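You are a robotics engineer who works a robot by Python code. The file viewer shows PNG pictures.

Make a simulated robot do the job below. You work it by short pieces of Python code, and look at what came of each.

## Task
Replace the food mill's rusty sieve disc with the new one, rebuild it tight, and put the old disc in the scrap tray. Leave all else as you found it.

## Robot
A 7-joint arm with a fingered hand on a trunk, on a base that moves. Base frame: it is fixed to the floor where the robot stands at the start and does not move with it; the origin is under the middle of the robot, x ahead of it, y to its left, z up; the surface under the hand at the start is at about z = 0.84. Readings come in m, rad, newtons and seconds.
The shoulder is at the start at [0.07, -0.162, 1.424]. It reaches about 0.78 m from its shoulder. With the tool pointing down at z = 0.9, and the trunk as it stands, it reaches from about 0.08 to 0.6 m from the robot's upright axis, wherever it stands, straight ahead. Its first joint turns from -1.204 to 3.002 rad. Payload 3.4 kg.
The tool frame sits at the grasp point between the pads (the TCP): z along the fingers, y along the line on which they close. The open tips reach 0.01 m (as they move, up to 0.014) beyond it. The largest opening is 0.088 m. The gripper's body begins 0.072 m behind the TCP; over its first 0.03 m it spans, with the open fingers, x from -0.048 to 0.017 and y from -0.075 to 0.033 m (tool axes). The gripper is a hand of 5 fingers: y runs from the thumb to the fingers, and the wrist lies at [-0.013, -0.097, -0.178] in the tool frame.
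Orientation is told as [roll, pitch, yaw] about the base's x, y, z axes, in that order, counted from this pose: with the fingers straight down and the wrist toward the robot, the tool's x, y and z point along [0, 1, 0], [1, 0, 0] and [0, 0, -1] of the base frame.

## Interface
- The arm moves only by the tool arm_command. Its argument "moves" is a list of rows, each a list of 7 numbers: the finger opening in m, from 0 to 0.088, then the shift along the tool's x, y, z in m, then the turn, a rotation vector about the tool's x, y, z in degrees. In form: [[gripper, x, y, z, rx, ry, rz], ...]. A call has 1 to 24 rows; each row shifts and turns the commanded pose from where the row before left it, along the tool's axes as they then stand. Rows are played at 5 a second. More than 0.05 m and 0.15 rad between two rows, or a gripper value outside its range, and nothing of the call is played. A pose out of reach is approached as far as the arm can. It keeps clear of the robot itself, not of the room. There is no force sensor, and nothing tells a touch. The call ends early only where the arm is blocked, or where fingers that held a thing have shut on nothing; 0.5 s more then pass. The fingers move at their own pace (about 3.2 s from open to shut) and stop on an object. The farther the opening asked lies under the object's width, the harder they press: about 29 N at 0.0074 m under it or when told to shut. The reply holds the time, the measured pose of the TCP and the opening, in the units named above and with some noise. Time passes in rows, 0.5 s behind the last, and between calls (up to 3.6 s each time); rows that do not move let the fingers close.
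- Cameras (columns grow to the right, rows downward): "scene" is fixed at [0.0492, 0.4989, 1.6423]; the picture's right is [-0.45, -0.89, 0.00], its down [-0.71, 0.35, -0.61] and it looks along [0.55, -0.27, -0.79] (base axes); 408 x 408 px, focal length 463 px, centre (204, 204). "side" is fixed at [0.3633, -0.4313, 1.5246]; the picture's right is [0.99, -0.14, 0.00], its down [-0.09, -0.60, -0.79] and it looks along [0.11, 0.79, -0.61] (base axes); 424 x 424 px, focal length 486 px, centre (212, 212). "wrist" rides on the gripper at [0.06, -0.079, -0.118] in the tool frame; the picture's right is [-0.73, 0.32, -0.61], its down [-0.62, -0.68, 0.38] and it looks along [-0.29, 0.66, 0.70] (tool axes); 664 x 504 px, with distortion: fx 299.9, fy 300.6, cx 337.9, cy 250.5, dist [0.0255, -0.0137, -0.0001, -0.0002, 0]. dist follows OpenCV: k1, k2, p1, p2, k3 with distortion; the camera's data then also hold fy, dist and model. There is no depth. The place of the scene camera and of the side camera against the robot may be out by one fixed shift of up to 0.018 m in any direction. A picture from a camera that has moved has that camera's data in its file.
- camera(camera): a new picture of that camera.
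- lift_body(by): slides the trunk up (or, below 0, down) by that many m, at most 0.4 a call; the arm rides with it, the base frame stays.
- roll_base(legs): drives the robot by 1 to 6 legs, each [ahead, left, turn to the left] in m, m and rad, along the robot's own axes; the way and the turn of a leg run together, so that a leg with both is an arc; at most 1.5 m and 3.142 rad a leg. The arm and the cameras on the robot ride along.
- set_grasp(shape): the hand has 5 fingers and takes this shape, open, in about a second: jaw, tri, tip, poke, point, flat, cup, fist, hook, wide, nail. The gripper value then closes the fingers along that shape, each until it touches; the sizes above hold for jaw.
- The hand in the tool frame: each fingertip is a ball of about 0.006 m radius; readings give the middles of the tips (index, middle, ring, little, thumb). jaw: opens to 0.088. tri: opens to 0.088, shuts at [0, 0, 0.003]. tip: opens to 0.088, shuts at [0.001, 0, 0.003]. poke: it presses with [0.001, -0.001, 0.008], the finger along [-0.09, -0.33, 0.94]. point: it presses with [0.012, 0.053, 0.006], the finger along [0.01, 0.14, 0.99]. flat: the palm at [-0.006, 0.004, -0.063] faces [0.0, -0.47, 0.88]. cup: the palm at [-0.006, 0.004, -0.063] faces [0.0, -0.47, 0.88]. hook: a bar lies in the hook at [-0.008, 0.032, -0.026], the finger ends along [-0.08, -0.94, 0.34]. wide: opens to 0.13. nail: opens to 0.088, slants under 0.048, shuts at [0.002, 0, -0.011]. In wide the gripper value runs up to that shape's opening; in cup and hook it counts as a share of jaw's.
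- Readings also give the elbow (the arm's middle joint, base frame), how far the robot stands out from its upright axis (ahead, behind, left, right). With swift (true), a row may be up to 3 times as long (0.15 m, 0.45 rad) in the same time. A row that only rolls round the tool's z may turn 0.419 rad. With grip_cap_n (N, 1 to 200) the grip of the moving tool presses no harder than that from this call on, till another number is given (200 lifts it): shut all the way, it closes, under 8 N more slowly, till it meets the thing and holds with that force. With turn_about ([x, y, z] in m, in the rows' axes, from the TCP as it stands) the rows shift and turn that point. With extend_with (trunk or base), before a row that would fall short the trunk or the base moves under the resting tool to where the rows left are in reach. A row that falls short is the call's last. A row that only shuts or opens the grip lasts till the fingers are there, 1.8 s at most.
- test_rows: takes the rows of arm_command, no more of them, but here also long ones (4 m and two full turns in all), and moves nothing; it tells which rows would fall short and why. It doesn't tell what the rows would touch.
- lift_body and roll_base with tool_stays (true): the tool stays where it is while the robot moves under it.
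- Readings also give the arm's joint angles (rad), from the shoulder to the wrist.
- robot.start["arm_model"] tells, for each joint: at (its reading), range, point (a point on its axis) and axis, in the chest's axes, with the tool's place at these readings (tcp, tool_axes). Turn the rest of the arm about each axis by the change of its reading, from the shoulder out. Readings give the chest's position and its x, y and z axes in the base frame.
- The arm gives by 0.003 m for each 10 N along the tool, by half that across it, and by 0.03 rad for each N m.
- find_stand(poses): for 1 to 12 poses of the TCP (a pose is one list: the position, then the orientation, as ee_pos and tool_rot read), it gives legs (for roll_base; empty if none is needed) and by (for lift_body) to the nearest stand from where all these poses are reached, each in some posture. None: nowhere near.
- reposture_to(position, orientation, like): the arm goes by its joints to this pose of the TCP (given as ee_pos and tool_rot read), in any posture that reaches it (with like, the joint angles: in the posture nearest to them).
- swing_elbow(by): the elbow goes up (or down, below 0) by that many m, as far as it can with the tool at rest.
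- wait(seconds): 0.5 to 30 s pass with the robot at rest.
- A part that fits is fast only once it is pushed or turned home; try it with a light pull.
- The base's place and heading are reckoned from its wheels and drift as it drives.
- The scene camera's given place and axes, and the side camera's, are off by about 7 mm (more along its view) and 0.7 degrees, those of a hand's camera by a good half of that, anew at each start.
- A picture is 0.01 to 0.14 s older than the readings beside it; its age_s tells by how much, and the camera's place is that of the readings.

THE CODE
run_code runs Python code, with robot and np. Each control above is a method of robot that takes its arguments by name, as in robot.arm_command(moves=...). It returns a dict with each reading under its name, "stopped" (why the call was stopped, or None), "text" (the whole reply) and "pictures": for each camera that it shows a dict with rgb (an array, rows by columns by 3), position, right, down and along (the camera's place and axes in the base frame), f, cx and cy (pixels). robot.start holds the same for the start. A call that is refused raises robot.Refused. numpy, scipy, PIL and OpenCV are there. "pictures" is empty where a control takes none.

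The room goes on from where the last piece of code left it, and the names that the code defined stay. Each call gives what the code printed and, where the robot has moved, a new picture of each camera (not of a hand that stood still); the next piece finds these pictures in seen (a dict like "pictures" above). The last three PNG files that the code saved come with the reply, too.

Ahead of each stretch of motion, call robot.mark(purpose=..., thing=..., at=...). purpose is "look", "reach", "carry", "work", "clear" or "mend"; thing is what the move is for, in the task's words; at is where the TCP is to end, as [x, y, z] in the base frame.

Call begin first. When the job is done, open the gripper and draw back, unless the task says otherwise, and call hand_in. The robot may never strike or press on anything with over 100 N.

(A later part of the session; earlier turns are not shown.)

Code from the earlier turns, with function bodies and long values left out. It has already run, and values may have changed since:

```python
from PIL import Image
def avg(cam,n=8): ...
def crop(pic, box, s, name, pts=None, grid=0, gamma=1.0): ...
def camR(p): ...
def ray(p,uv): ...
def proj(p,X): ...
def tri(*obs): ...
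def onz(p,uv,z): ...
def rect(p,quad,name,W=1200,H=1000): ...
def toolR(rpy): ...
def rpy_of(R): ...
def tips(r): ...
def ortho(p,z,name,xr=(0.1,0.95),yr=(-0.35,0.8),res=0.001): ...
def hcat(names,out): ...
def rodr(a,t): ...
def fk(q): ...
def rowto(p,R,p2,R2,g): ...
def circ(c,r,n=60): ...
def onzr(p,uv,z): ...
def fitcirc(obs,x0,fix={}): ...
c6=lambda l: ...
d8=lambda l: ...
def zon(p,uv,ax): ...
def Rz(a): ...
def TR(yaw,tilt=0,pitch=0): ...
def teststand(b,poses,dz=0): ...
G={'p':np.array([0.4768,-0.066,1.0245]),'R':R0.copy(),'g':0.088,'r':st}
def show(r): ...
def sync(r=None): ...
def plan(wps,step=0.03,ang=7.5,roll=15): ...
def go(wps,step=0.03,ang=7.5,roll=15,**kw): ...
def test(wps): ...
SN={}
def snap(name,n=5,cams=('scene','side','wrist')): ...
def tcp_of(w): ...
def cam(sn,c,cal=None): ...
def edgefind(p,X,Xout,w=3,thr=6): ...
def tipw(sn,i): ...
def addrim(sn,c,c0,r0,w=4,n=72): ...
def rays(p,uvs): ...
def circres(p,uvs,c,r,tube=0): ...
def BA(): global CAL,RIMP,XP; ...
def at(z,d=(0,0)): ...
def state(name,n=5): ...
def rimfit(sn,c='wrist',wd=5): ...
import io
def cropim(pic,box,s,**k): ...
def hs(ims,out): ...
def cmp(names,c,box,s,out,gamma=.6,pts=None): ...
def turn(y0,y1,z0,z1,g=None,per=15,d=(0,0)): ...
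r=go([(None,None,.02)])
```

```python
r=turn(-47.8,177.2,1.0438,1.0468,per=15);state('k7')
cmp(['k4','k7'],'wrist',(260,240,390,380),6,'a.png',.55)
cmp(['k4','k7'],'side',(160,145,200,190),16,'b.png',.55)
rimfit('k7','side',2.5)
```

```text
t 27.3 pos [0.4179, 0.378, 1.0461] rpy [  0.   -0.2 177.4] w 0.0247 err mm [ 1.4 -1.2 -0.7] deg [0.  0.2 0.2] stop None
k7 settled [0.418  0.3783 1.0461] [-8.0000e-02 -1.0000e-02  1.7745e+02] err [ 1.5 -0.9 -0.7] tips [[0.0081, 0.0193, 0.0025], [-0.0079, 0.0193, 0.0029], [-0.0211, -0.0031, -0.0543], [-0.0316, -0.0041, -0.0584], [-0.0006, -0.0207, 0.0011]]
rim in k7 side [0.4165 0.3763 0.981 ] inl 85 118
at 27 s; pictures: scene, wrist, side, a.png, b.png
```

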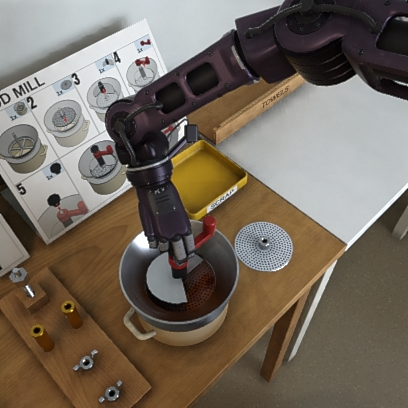

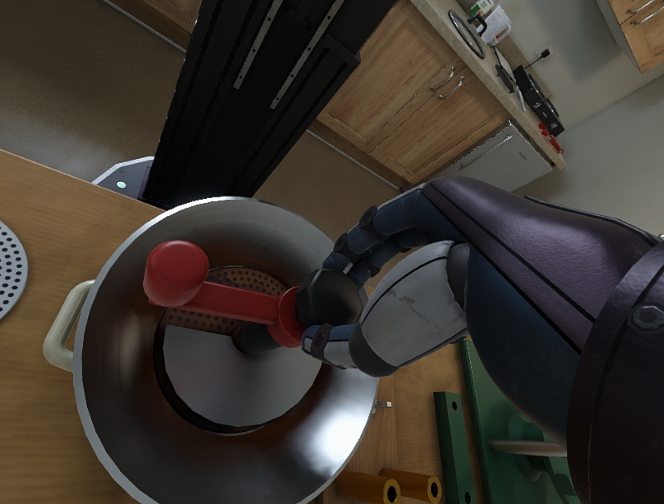

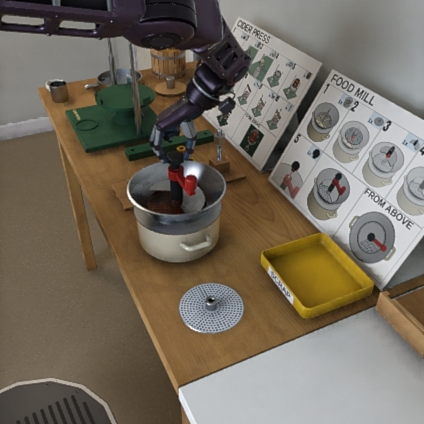

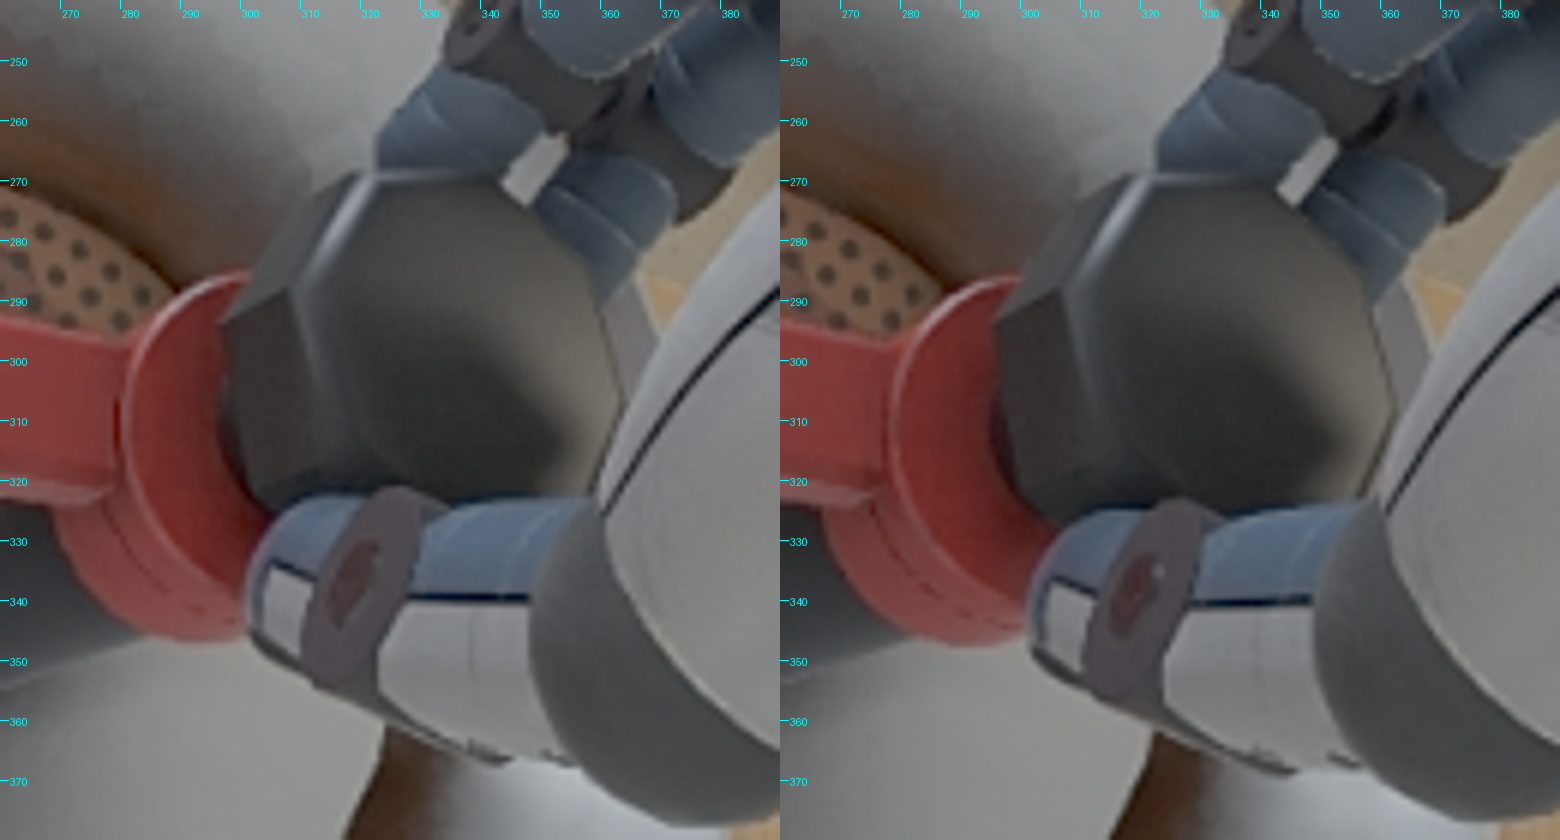

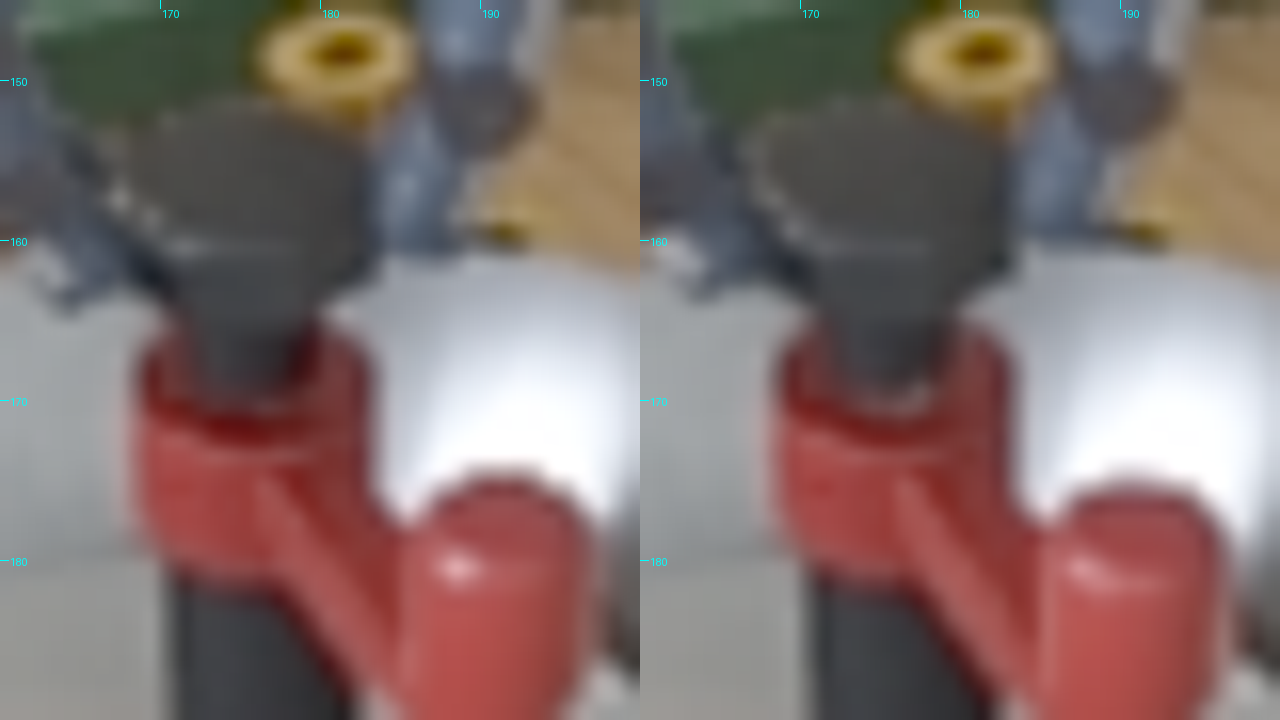

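```python
def stroke(z0,z1,name):
    r=go([(None,None,.046)])
    r=turn(177.2,-47.8,G['p'][2],z0,per=22.5);state(name+'o')
    r=go([(None,None,.02)]);state(name+'c')
    r=turn(-47.8,177.2,z0,z1,per=15);state(name)
stroke(1.0442,1.0478,'k8')
cmp(['k7','k8'],'wrist',(260,240,390,380),6,'a.png',.55)
cmp(['k7','k8'],'side',(160,145,200,190),16,'b.png',.55)
rimfit('k8','side',2.5)
```

```text
t 29.2 pos [0.4188, 0.3785, 1.0457] rpy [ 1.00e-01 -1.00e-01  1.77e+02] w 0.047 err mm [ 2.3 -0.7 -1.1] deg [-0.1  0.1 -0.2] stop None
t 33.0 pos [0.4177, 0.379, 1.0436] rpy [ -0.3  -0.1 -47.8] w 0.047 err mm [ 1.2 -0.2 -0.6] deg [-0.3  0.1  0. ] stop None
k8o settled [0.4179 0.3797 1.0435] [-1.300e-01  2.000e-02 -4.776e+01] err [ 1.4  0.5 -0.7] tips [[0.0064, 0.0287, 0.0034], [-0.0074, 0.0299, 0.0044], [-0.0204, -0.0056, -0.0471], [-0.0308, -0.0064, -0.0521], [0.0008, -0.03, 0.0029]]
t 34.2 pos [0.4168, 0.3788, 1.0432] rpy [ -0.2  -0.1 -47.8] w 0.024 err mm [ 0.3 -0.4 -1. ] deg [-0.2  0.1  0. ] stop None
k8c settled [0.4171 0.3797 1.0444] [ -0.22   0.07 -47.79] err [0.6 0.5 0.2] tips [[0.0064, 0.0189, 0.0031], [-0.0076, 0.0195, 0.0028], [-0.0212, -0.006, -0.0507], [-0.0301, -0.0073, -0.0547], [-0.0001, -0.0201, 0.0023]]
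t 38.1 pos [0.4175, 0.3774, 1.0448] rpy [  0.3  -0.3 177.4] w 0.0242 err mm [ 1.  -1.8 -3. ] deg [-0.3  0.3  0.2] stop None
k8 settled [0.42   0.3786 1.045 ] [ 3.4000e-01 -1.6000e-01  1.7728e+02] err [ 3.5 -0.6 -2.8] tips [[0.007, 0.0197, 0.0028], [-0.0073, 0.0203, 0.0041], [-0.0204, -0.0044, -0.055], [-0.0314, -0.005, -0.0592], [0.0, -0.0215, 0.0036]]
rim in k8 side [0.4164 0.3762 0.9812] inl 85 120
at 38 s; pictures: scene, wrist, side, a.png, b.png
```

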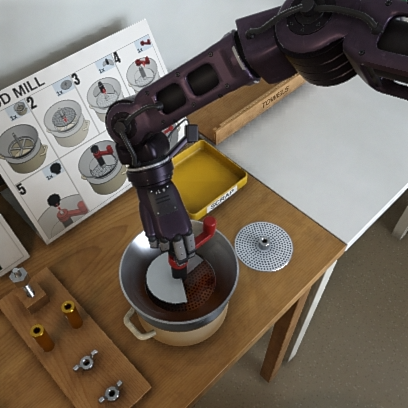

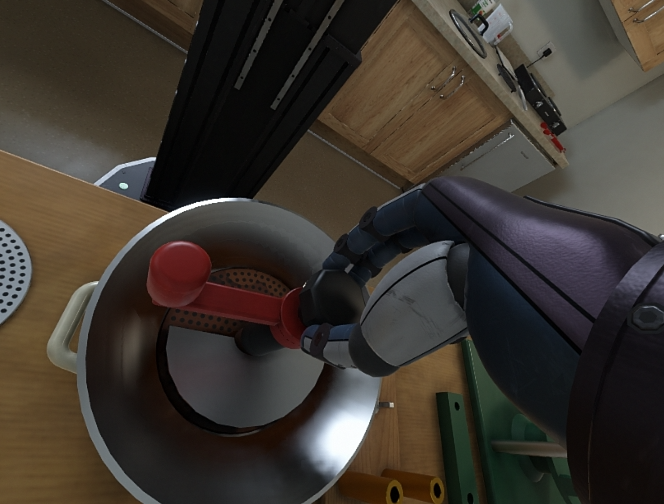

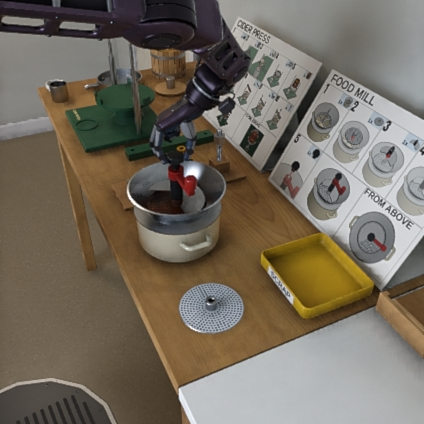

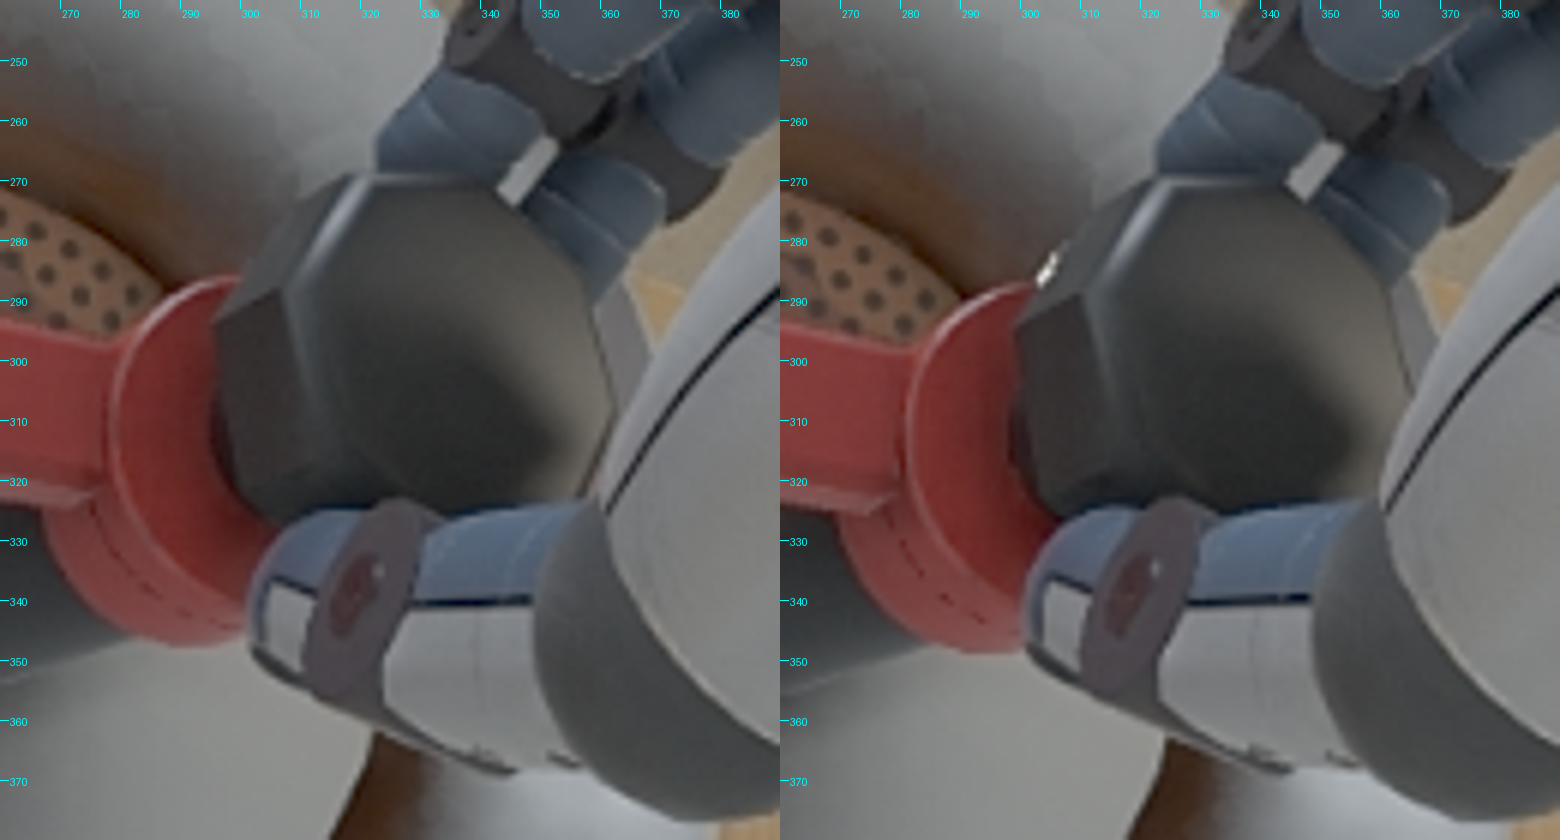

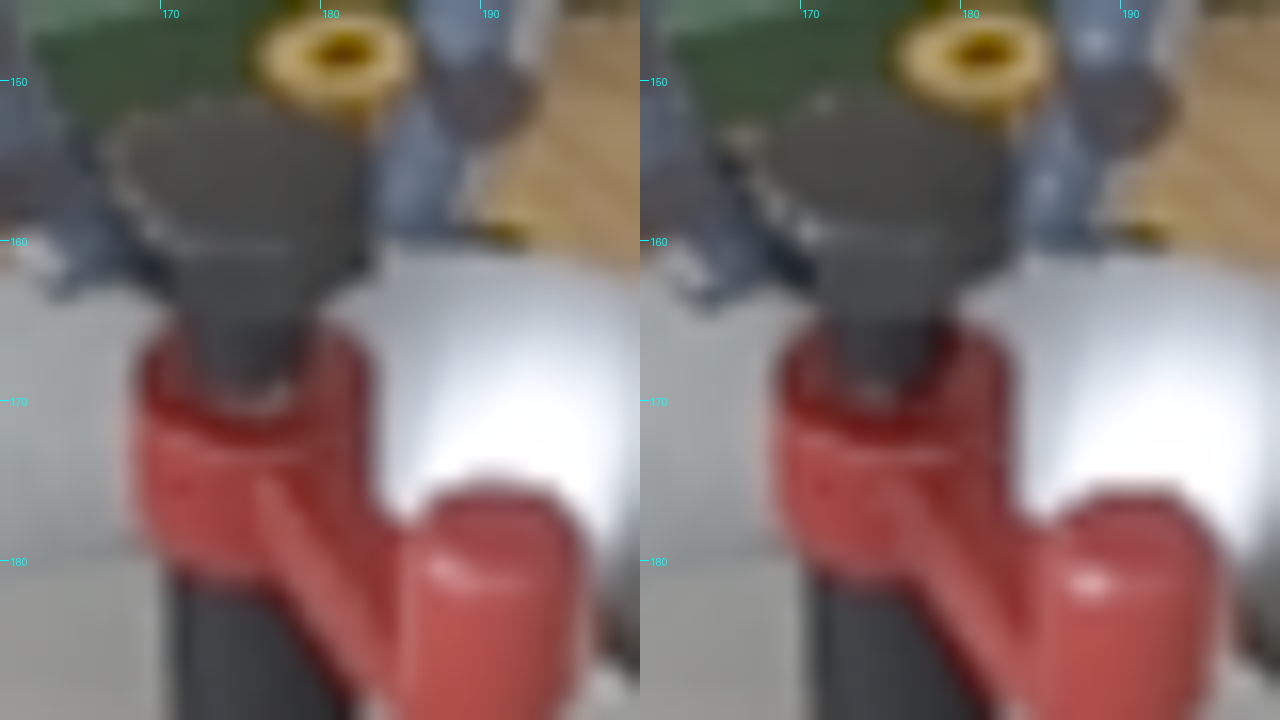

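```python
stroke(1.0452,1.0486,'k9')
cmp(['k8','k9'],'wrist',(260,240,390,380),6,'a.png',.55)
cmp(['k8','k9'],'side',(160,145,200,190),16,'b.png',.55)
rimfit('k9','side',2.5)
```

```text
t 40.1 pos [0.4165, 0.3777, 1.047] rpy [  0.3  -0.2 177.3] w 0.0459 err mm [ 0.  -1.5 -0.8] deg [-0.3  0.2  0.1] stop None
t 44.1 pos [0.4186, 0.3768, 1.0433] rpy [ -0.2  -0.2 -47.9] w 0.0459 err mm [ 2.1 -2.4 -1.9] deg [-0.3  0.  -0.1] stop None
k9o settled [0.4173 0.3775 1.0432] [ -0.19  -0.08 -47.92] err [ 0.8 -1.7 -2. ] tips [[0.0078, 0.029, 0.0037], [-0.0088, 0.0286, 0.0034], [-0.0207, -0.0063, -0.0477], [-0.0301, -0.0062, -0.0522], [0.0006, -0.0295, 0.003]]
t 45.3 pos [0.4165, 0.3773, 1.0429] rpy [ -0.3  -0.2 -47.9] w 0.0222 err mm [ 0.  -1.9 -2.3] deg [-0.4  0.1 -0.1] stop None
k9c settled [0.4174 0.3792 1.0429] [ -0.29  -0.09 -47.85] err [ 0.9  0.  -2.3] tips [[0.0071, 0.0184, 0.003], [-0.0068, 0.0187, 0.0029], [-0.0212, -0.0066, -0.0498], [-0.0303, -0.0056, -0.055], [-0.0011, -0.0204, 0.0021]]
t 48.8 pos [0.4172, 0.3793, 1.0439] rpy [  0.   -0.5 177.1] w 0.0236 err mm [ 0.7  0.1 -4.7] deg [ 0.   0.5 -0.1] stop None
k9 settled [0.4168 0.379  1.0451] [-2.0000e-02 -1.8000e-01  1.7703e+02] err [ 0.3 -0.2 -3.5] tips [[0.0081, 0.0193, 0.0036], [-0.0093, 0.019, 0.004], [-0.0213, -0.0047, -0.0552], [-0.0311, -0.0054, -0.0592], [-0.0011, -0.0204, 0.0021]]
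rim in k9 side [0.4165 0.3764 0.981 ] inl 86 119
at 49 s; pictures: scene, wrist, side, a.png, b.png
```

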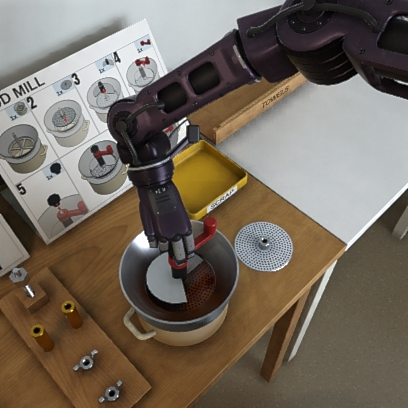

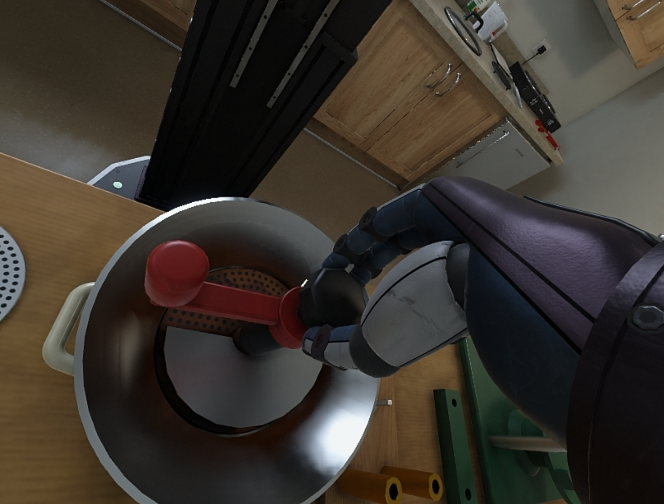

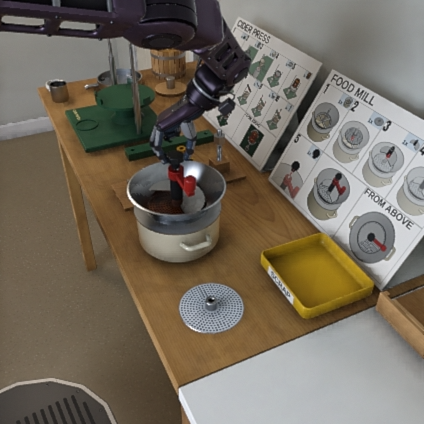

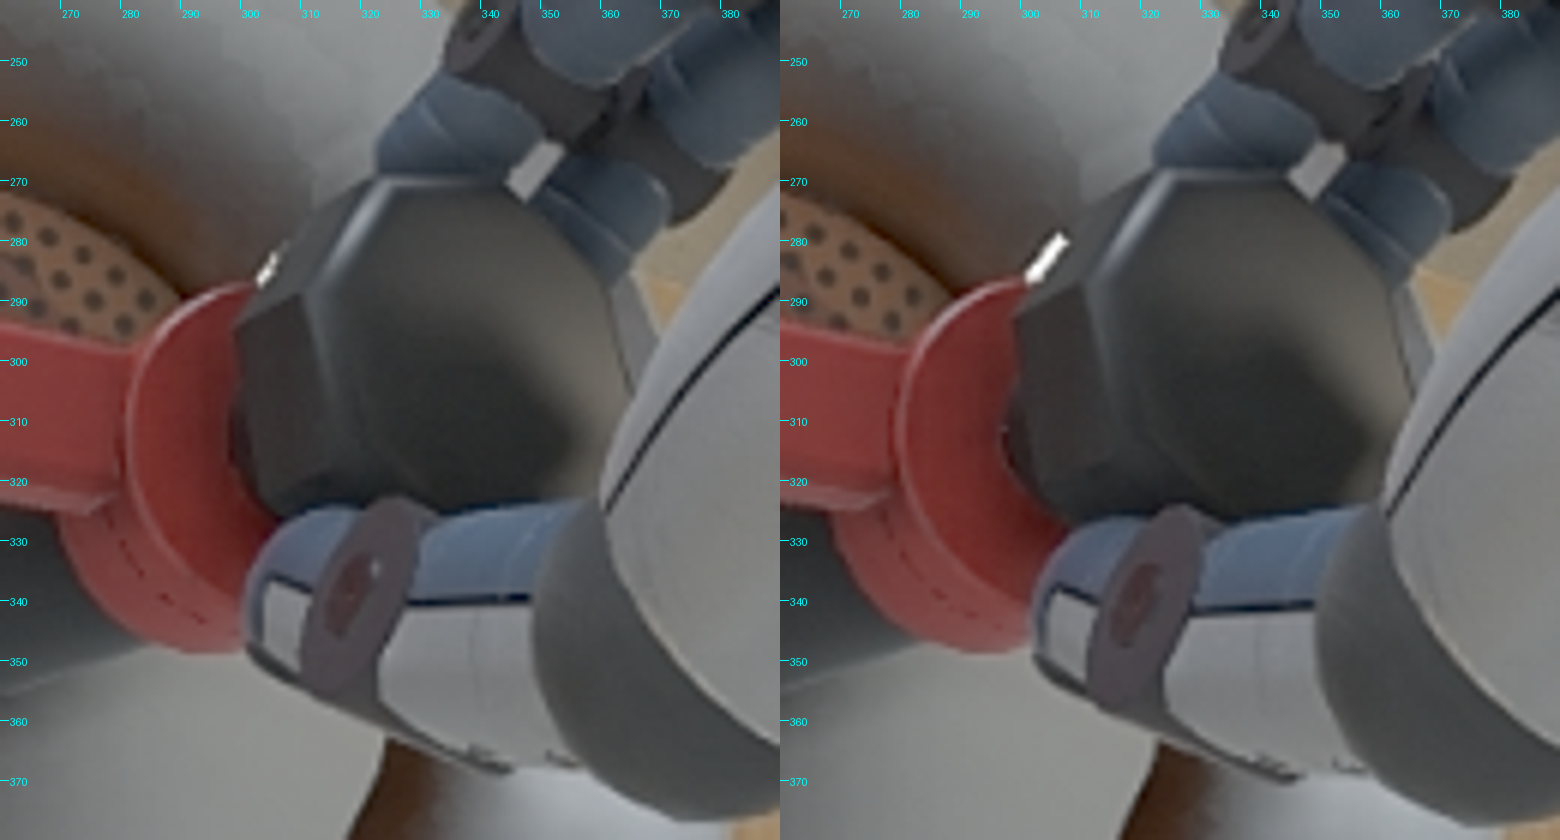

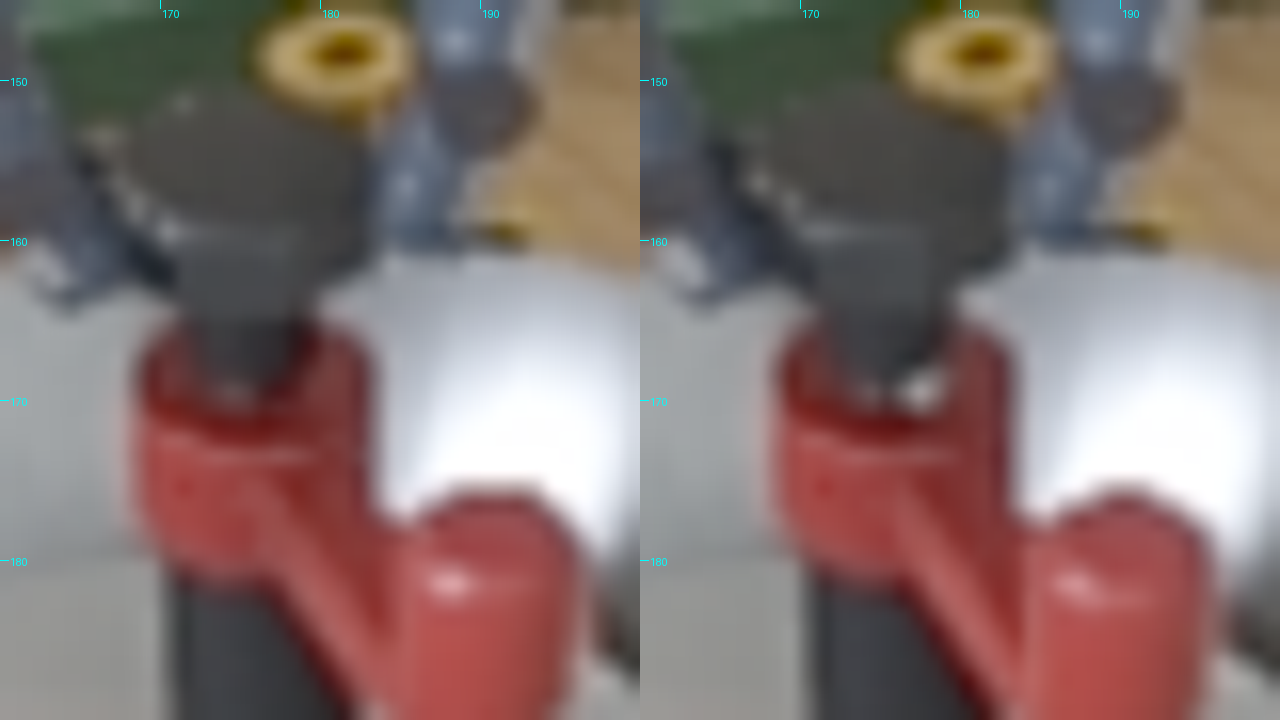

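```python
stroke(1.0475,1.0506,'k10')
cmp(['k9','k10'],'wrist',(260,240,390,380),6,'a.png',.55)
cmp(['k9','k10'],'side',(160,145,200,190),16,'b.png',.55)
rimfit('k10','side',2.5)
```

```text
t 50.3 pos [0.4157, 0.3777, 1.0457] rpy [  0.   -0.5 177.1] w 0.0464 err mm [-0.8 -1.5 -2.9] deg [ 0.   0.5 -0.1] stop None
t 53.6 pos [0.4155, 0.3774, 1.0459] rpy [ -0.3   0.  -47.8] w 0.0459 err mm [-1.  -1.8 -1.6] deg [-0.2  0.2  0. ] stop None
k10o settled [0.4165 0.3787 1.0453] [ -0.34   0.12 -47.8 ] err [ 0.  -0.5 -2.2] tips [[0.0071, 0.0294, 0.0039], [-0.0072, 0.0288, 0.0041], [-0.0212, -0.0064, -0.046], [-0.0309, -0.0069, -0.0521], [0.0, -0.0298, 0.0026]]
t 54.8 pos [0.4164, 0.3788, 1.0445] rpy [ -0.3   0.  -47.7] w 0.0238 err mm [-0.1 -0.4 -3. ] deg [-0.2  0.2  0.1] stop None
k10c settled [0.4155 0.3785 1.0464] [ -0.44   0.16 -47.75] err [-1.  -0.7 -1.1] tips [[0.0065, 0.0194, 0.003], [-0.0075, 0.0185, 0.0023], [-0.0204, -0.0065, -0.0516], [-0.0302, -0.0073, -0.0553], [-0.0002, -0.0215, 0.0014]]
t 58.2 pos [0.4177, 0.3785, 1.0469] rpy [  0.2  -0.2 177.3] w 0.0242 err mm [ 1.2 -0.7 -3.7] deg [-0.2  0.2  0.1] stop None
k10 settled [0.4188 0.3782 1.0476] [ 1.2000e-01 -1.4000e-01  1.7736e+02] err [ 2.3 -1.  -3. ] tips [[0.0071, 0.0197, 0.0026], [-0.0083, 0.0201, 0.0027], [-0.0212, -0.0042, -0.0552], [-0.0318, -0.0047, -0.0598], [-0.001, -0.02, 0.0021]]
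rim in k10 side [0.4165 0.3763 0.9809] inl 89 119
at 58 s; pictures: scene, wrist, side, a.png, b.png
```

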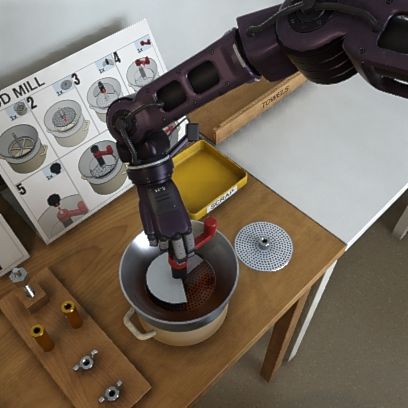

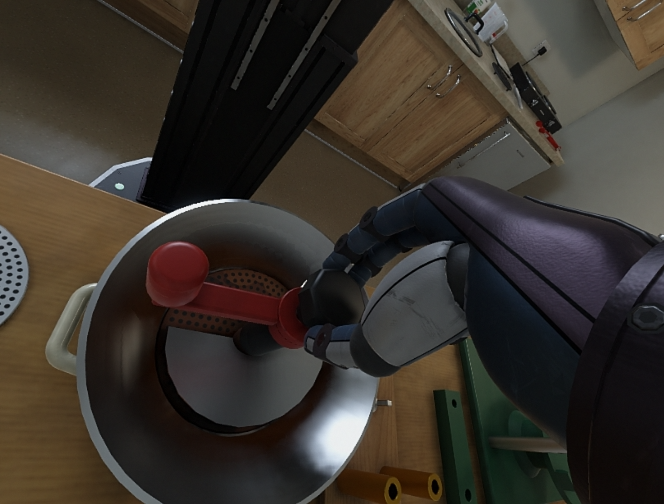

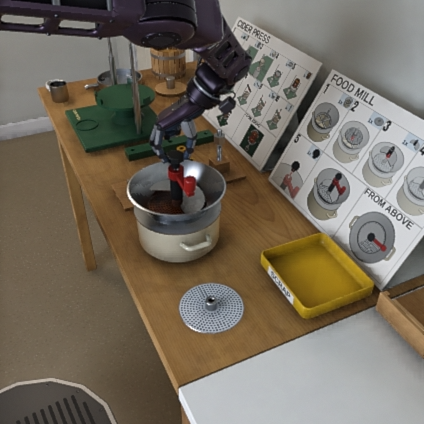

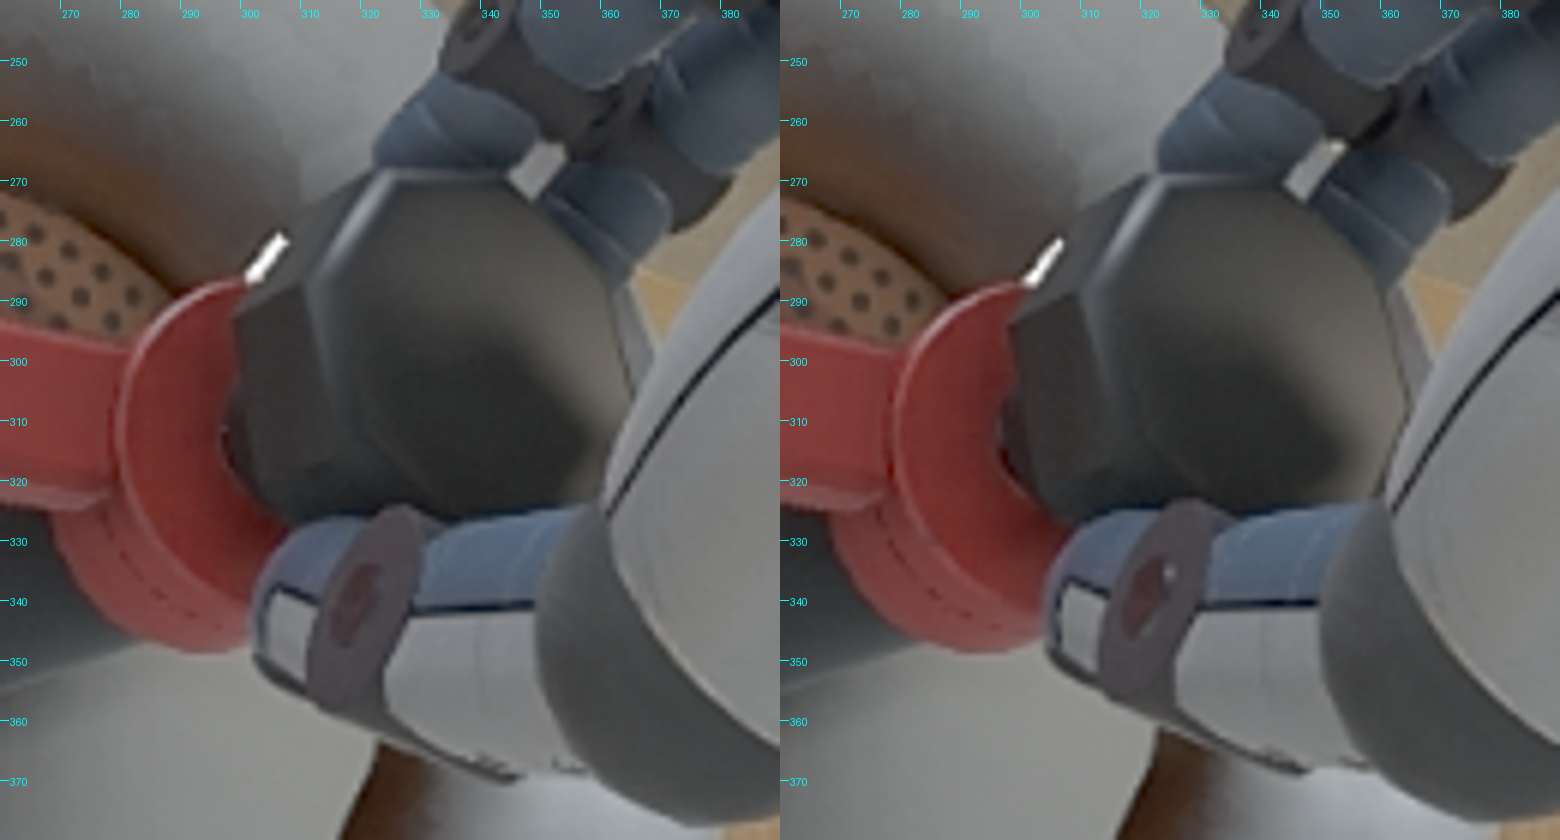

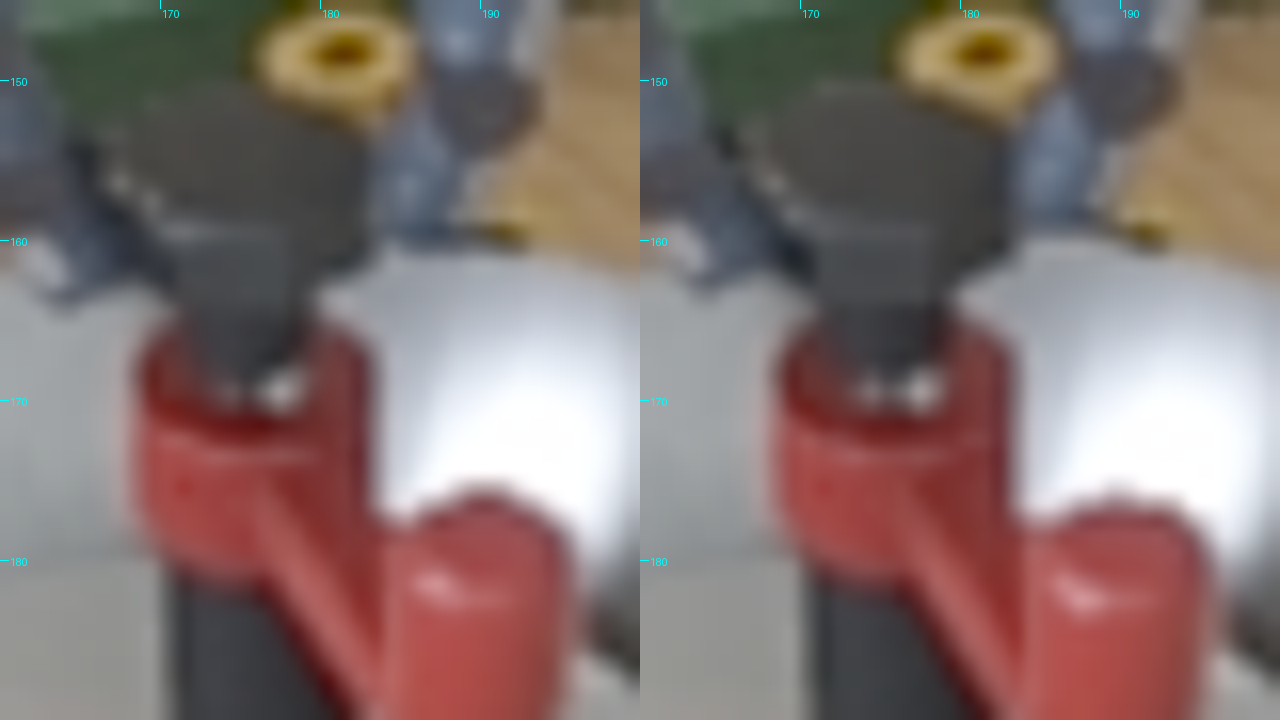

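```python
r=go([(at(1.0546),None,None,.002)]);state('k11')
cmp(['k10','k11'],'wrist',(260,240,390,380),6,'a.png',.55)
cmp(['k10','k11'],'side',(160,145,200,190),16,'b.png',.55)
rimfit('k11','side',2.5)
```

```text
t 58.9 pos [0.4174, 0.3782, 1.0471] rpy [  0.3  -0.3 177.4] w 0.0242 err mm [ 0.9 -1.  -7.5] deg [-0.3  0.3  0.2] stop None
k11 settled [0.4194 0.378  1.0469] [ 2.9000e-01 -9.0000e-02  1.7742e+02] err [ 2.9 -1.2 -7.7] tips [[0.0071, 0.0197, 0.0026], [-0.0083, 0.0201, 0.0027], [-0.0212, -0.0042, -0.0552], [-0.0318, -0.0047, -0.0598], [-0.001, -0.02, 0.0021]]
rim in k11 side [0.4165 0.3764 0.981 ] inl 87 119
at 59 s; pictures: scene, wrist, side, a.png, b.png
```

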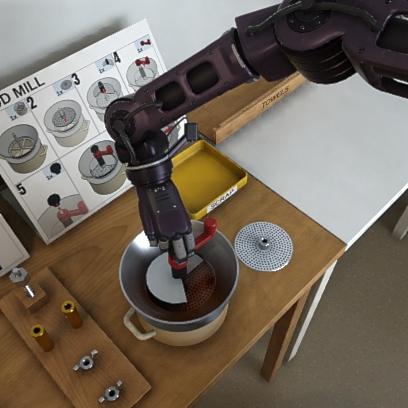

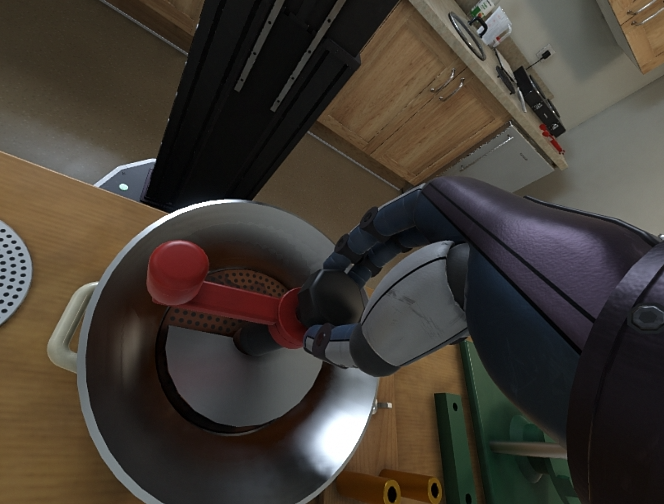

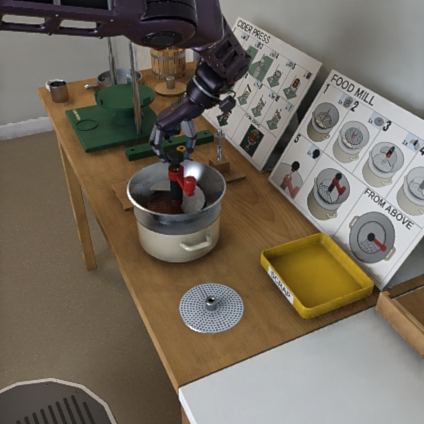

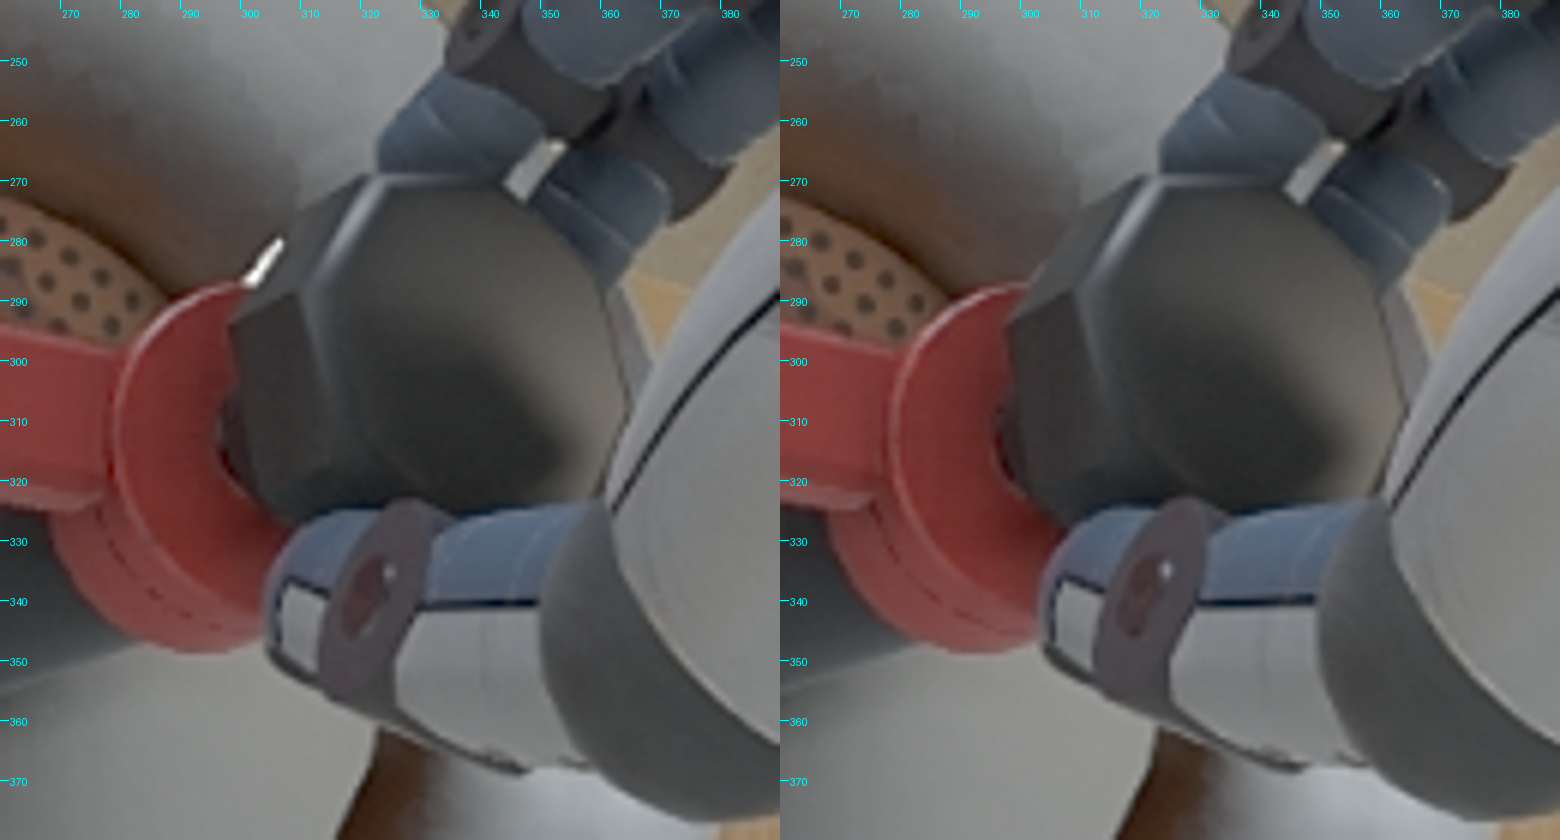

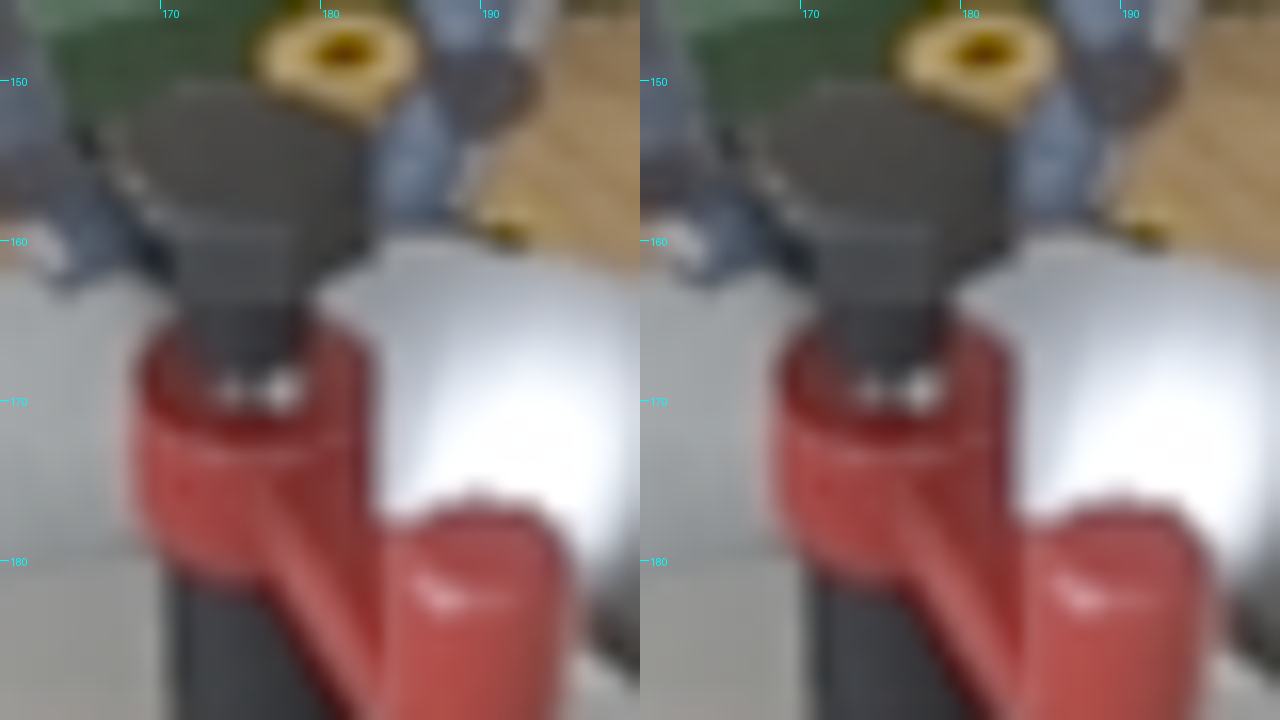

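```python
def meas(name):
    t,R=tcp_of(SN[name]['wrist']); return (t+np.array(SN[name]['r']['ee_pos']))/2
def stroke(z0,z1,name,zoff=0.001):
    r=go([(at(z0+zoff),None,.046),(None,None,.046)])
    r=turn(177.2,-47.8,G['p'][2],G['p'][2],per=22.5);state(name+'o')
    G['p'][2]=meas(name+'o')[2]
    r=go([(at(z0),None,.042),(None,None,.02)]) if abs(G['p'][2]-z0)>.001 else go([(None,None,.02)])
    state(name+'c')
    r=turn(-47.8,177.2,G['p'][2],G['p'][2]+z1-z0,per=15);state(name)
stroke(1.047,1.0505,'k12',.003)
cmp(['k11','k12'],'wrist',(260,240,390,380),6,'a.png',.55)
cmp(['k11','k12'],'side',(160,145,200,190),16,'b.png',.55)
rimfit('k12','side',2.5)
```

```text
t 60.0 pos [0.4179, 0.3778, 1.0466] rpy [  0.3  -0.2 177.2] w 0.0467 err mm [ 1.4 -1.4 -3.4] deg [-0.3  0.2 -0. ] stop None
t 63.5 pos [0.4169, 0.3779, 1.0475] rpy [ -0.4   0.  -47.7] w 0.0461 err mm [ 0.4 -1.3 -2.5] deg [-0.3  0.3  0.1] stop None
k12o settled [0.4174 0.3784 1.0476] [ -0.41   0.05 -47.7 ] err [ 0.9 -0.8 -2.4] tips [[0.0067, 0.0299, 0.0029], [-0.0084, 0.0283, 0.0031], [-0.021, -0.0055, -0.0461], [-0.0303, -0.0072, -0.0522], [-0.0004, -0.0295, 0.0015]]
t 64.6 pos [0.416, 0.3781, 1.0467] rpy [ -0.3  -0.1 -47.5] w 0.0242 err mm [-0.5 -1.1 -0.8] deg [-0.3  0.2  0.3] stop None
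k12c settled [0.4171 0.379  1.0474] [-2.500e-01  3.000e-02 -4.757e+01] err [ 0.6 -0.2 -0.1] tips [[0.0072, 0.0186, 0.0031], [-0.0073, 0.0186, 0.0029], [-0.0208, -0.0059, -0.0512], [-0.0291, -0.0065, -0.056], [-0.0004, -0.0199, 0.0016]]
t 68.8 pos [0.4165, 0.3775, 1.0485] rpy [  0.2  -0.3 177.2] w 0.0244 err mm [ 0.  -1.7 -2.5] deg [-0.2  0.3  0. ] stop None
k12 settled [0.4182 0.3786 1.0491] [ 2.0000e-02 -1.2000e-01  1.7722e+02] err [ 1.7 -0.6 -2. ] tips [[0.0075, 0.0203, 0.0028], [-0.0073, 0.0194, 0.0026], [-0.0213, -0.0036, -0.055], [-0.0317, -0.0049, -0.0585], [-0.0008, -0.0205, 0.0021]]
rim in k12 side [0.4165 0.3764 0.9809] inl 89 118
at 69 s; pictures: scene, wrist, side, a.png, b.png
```

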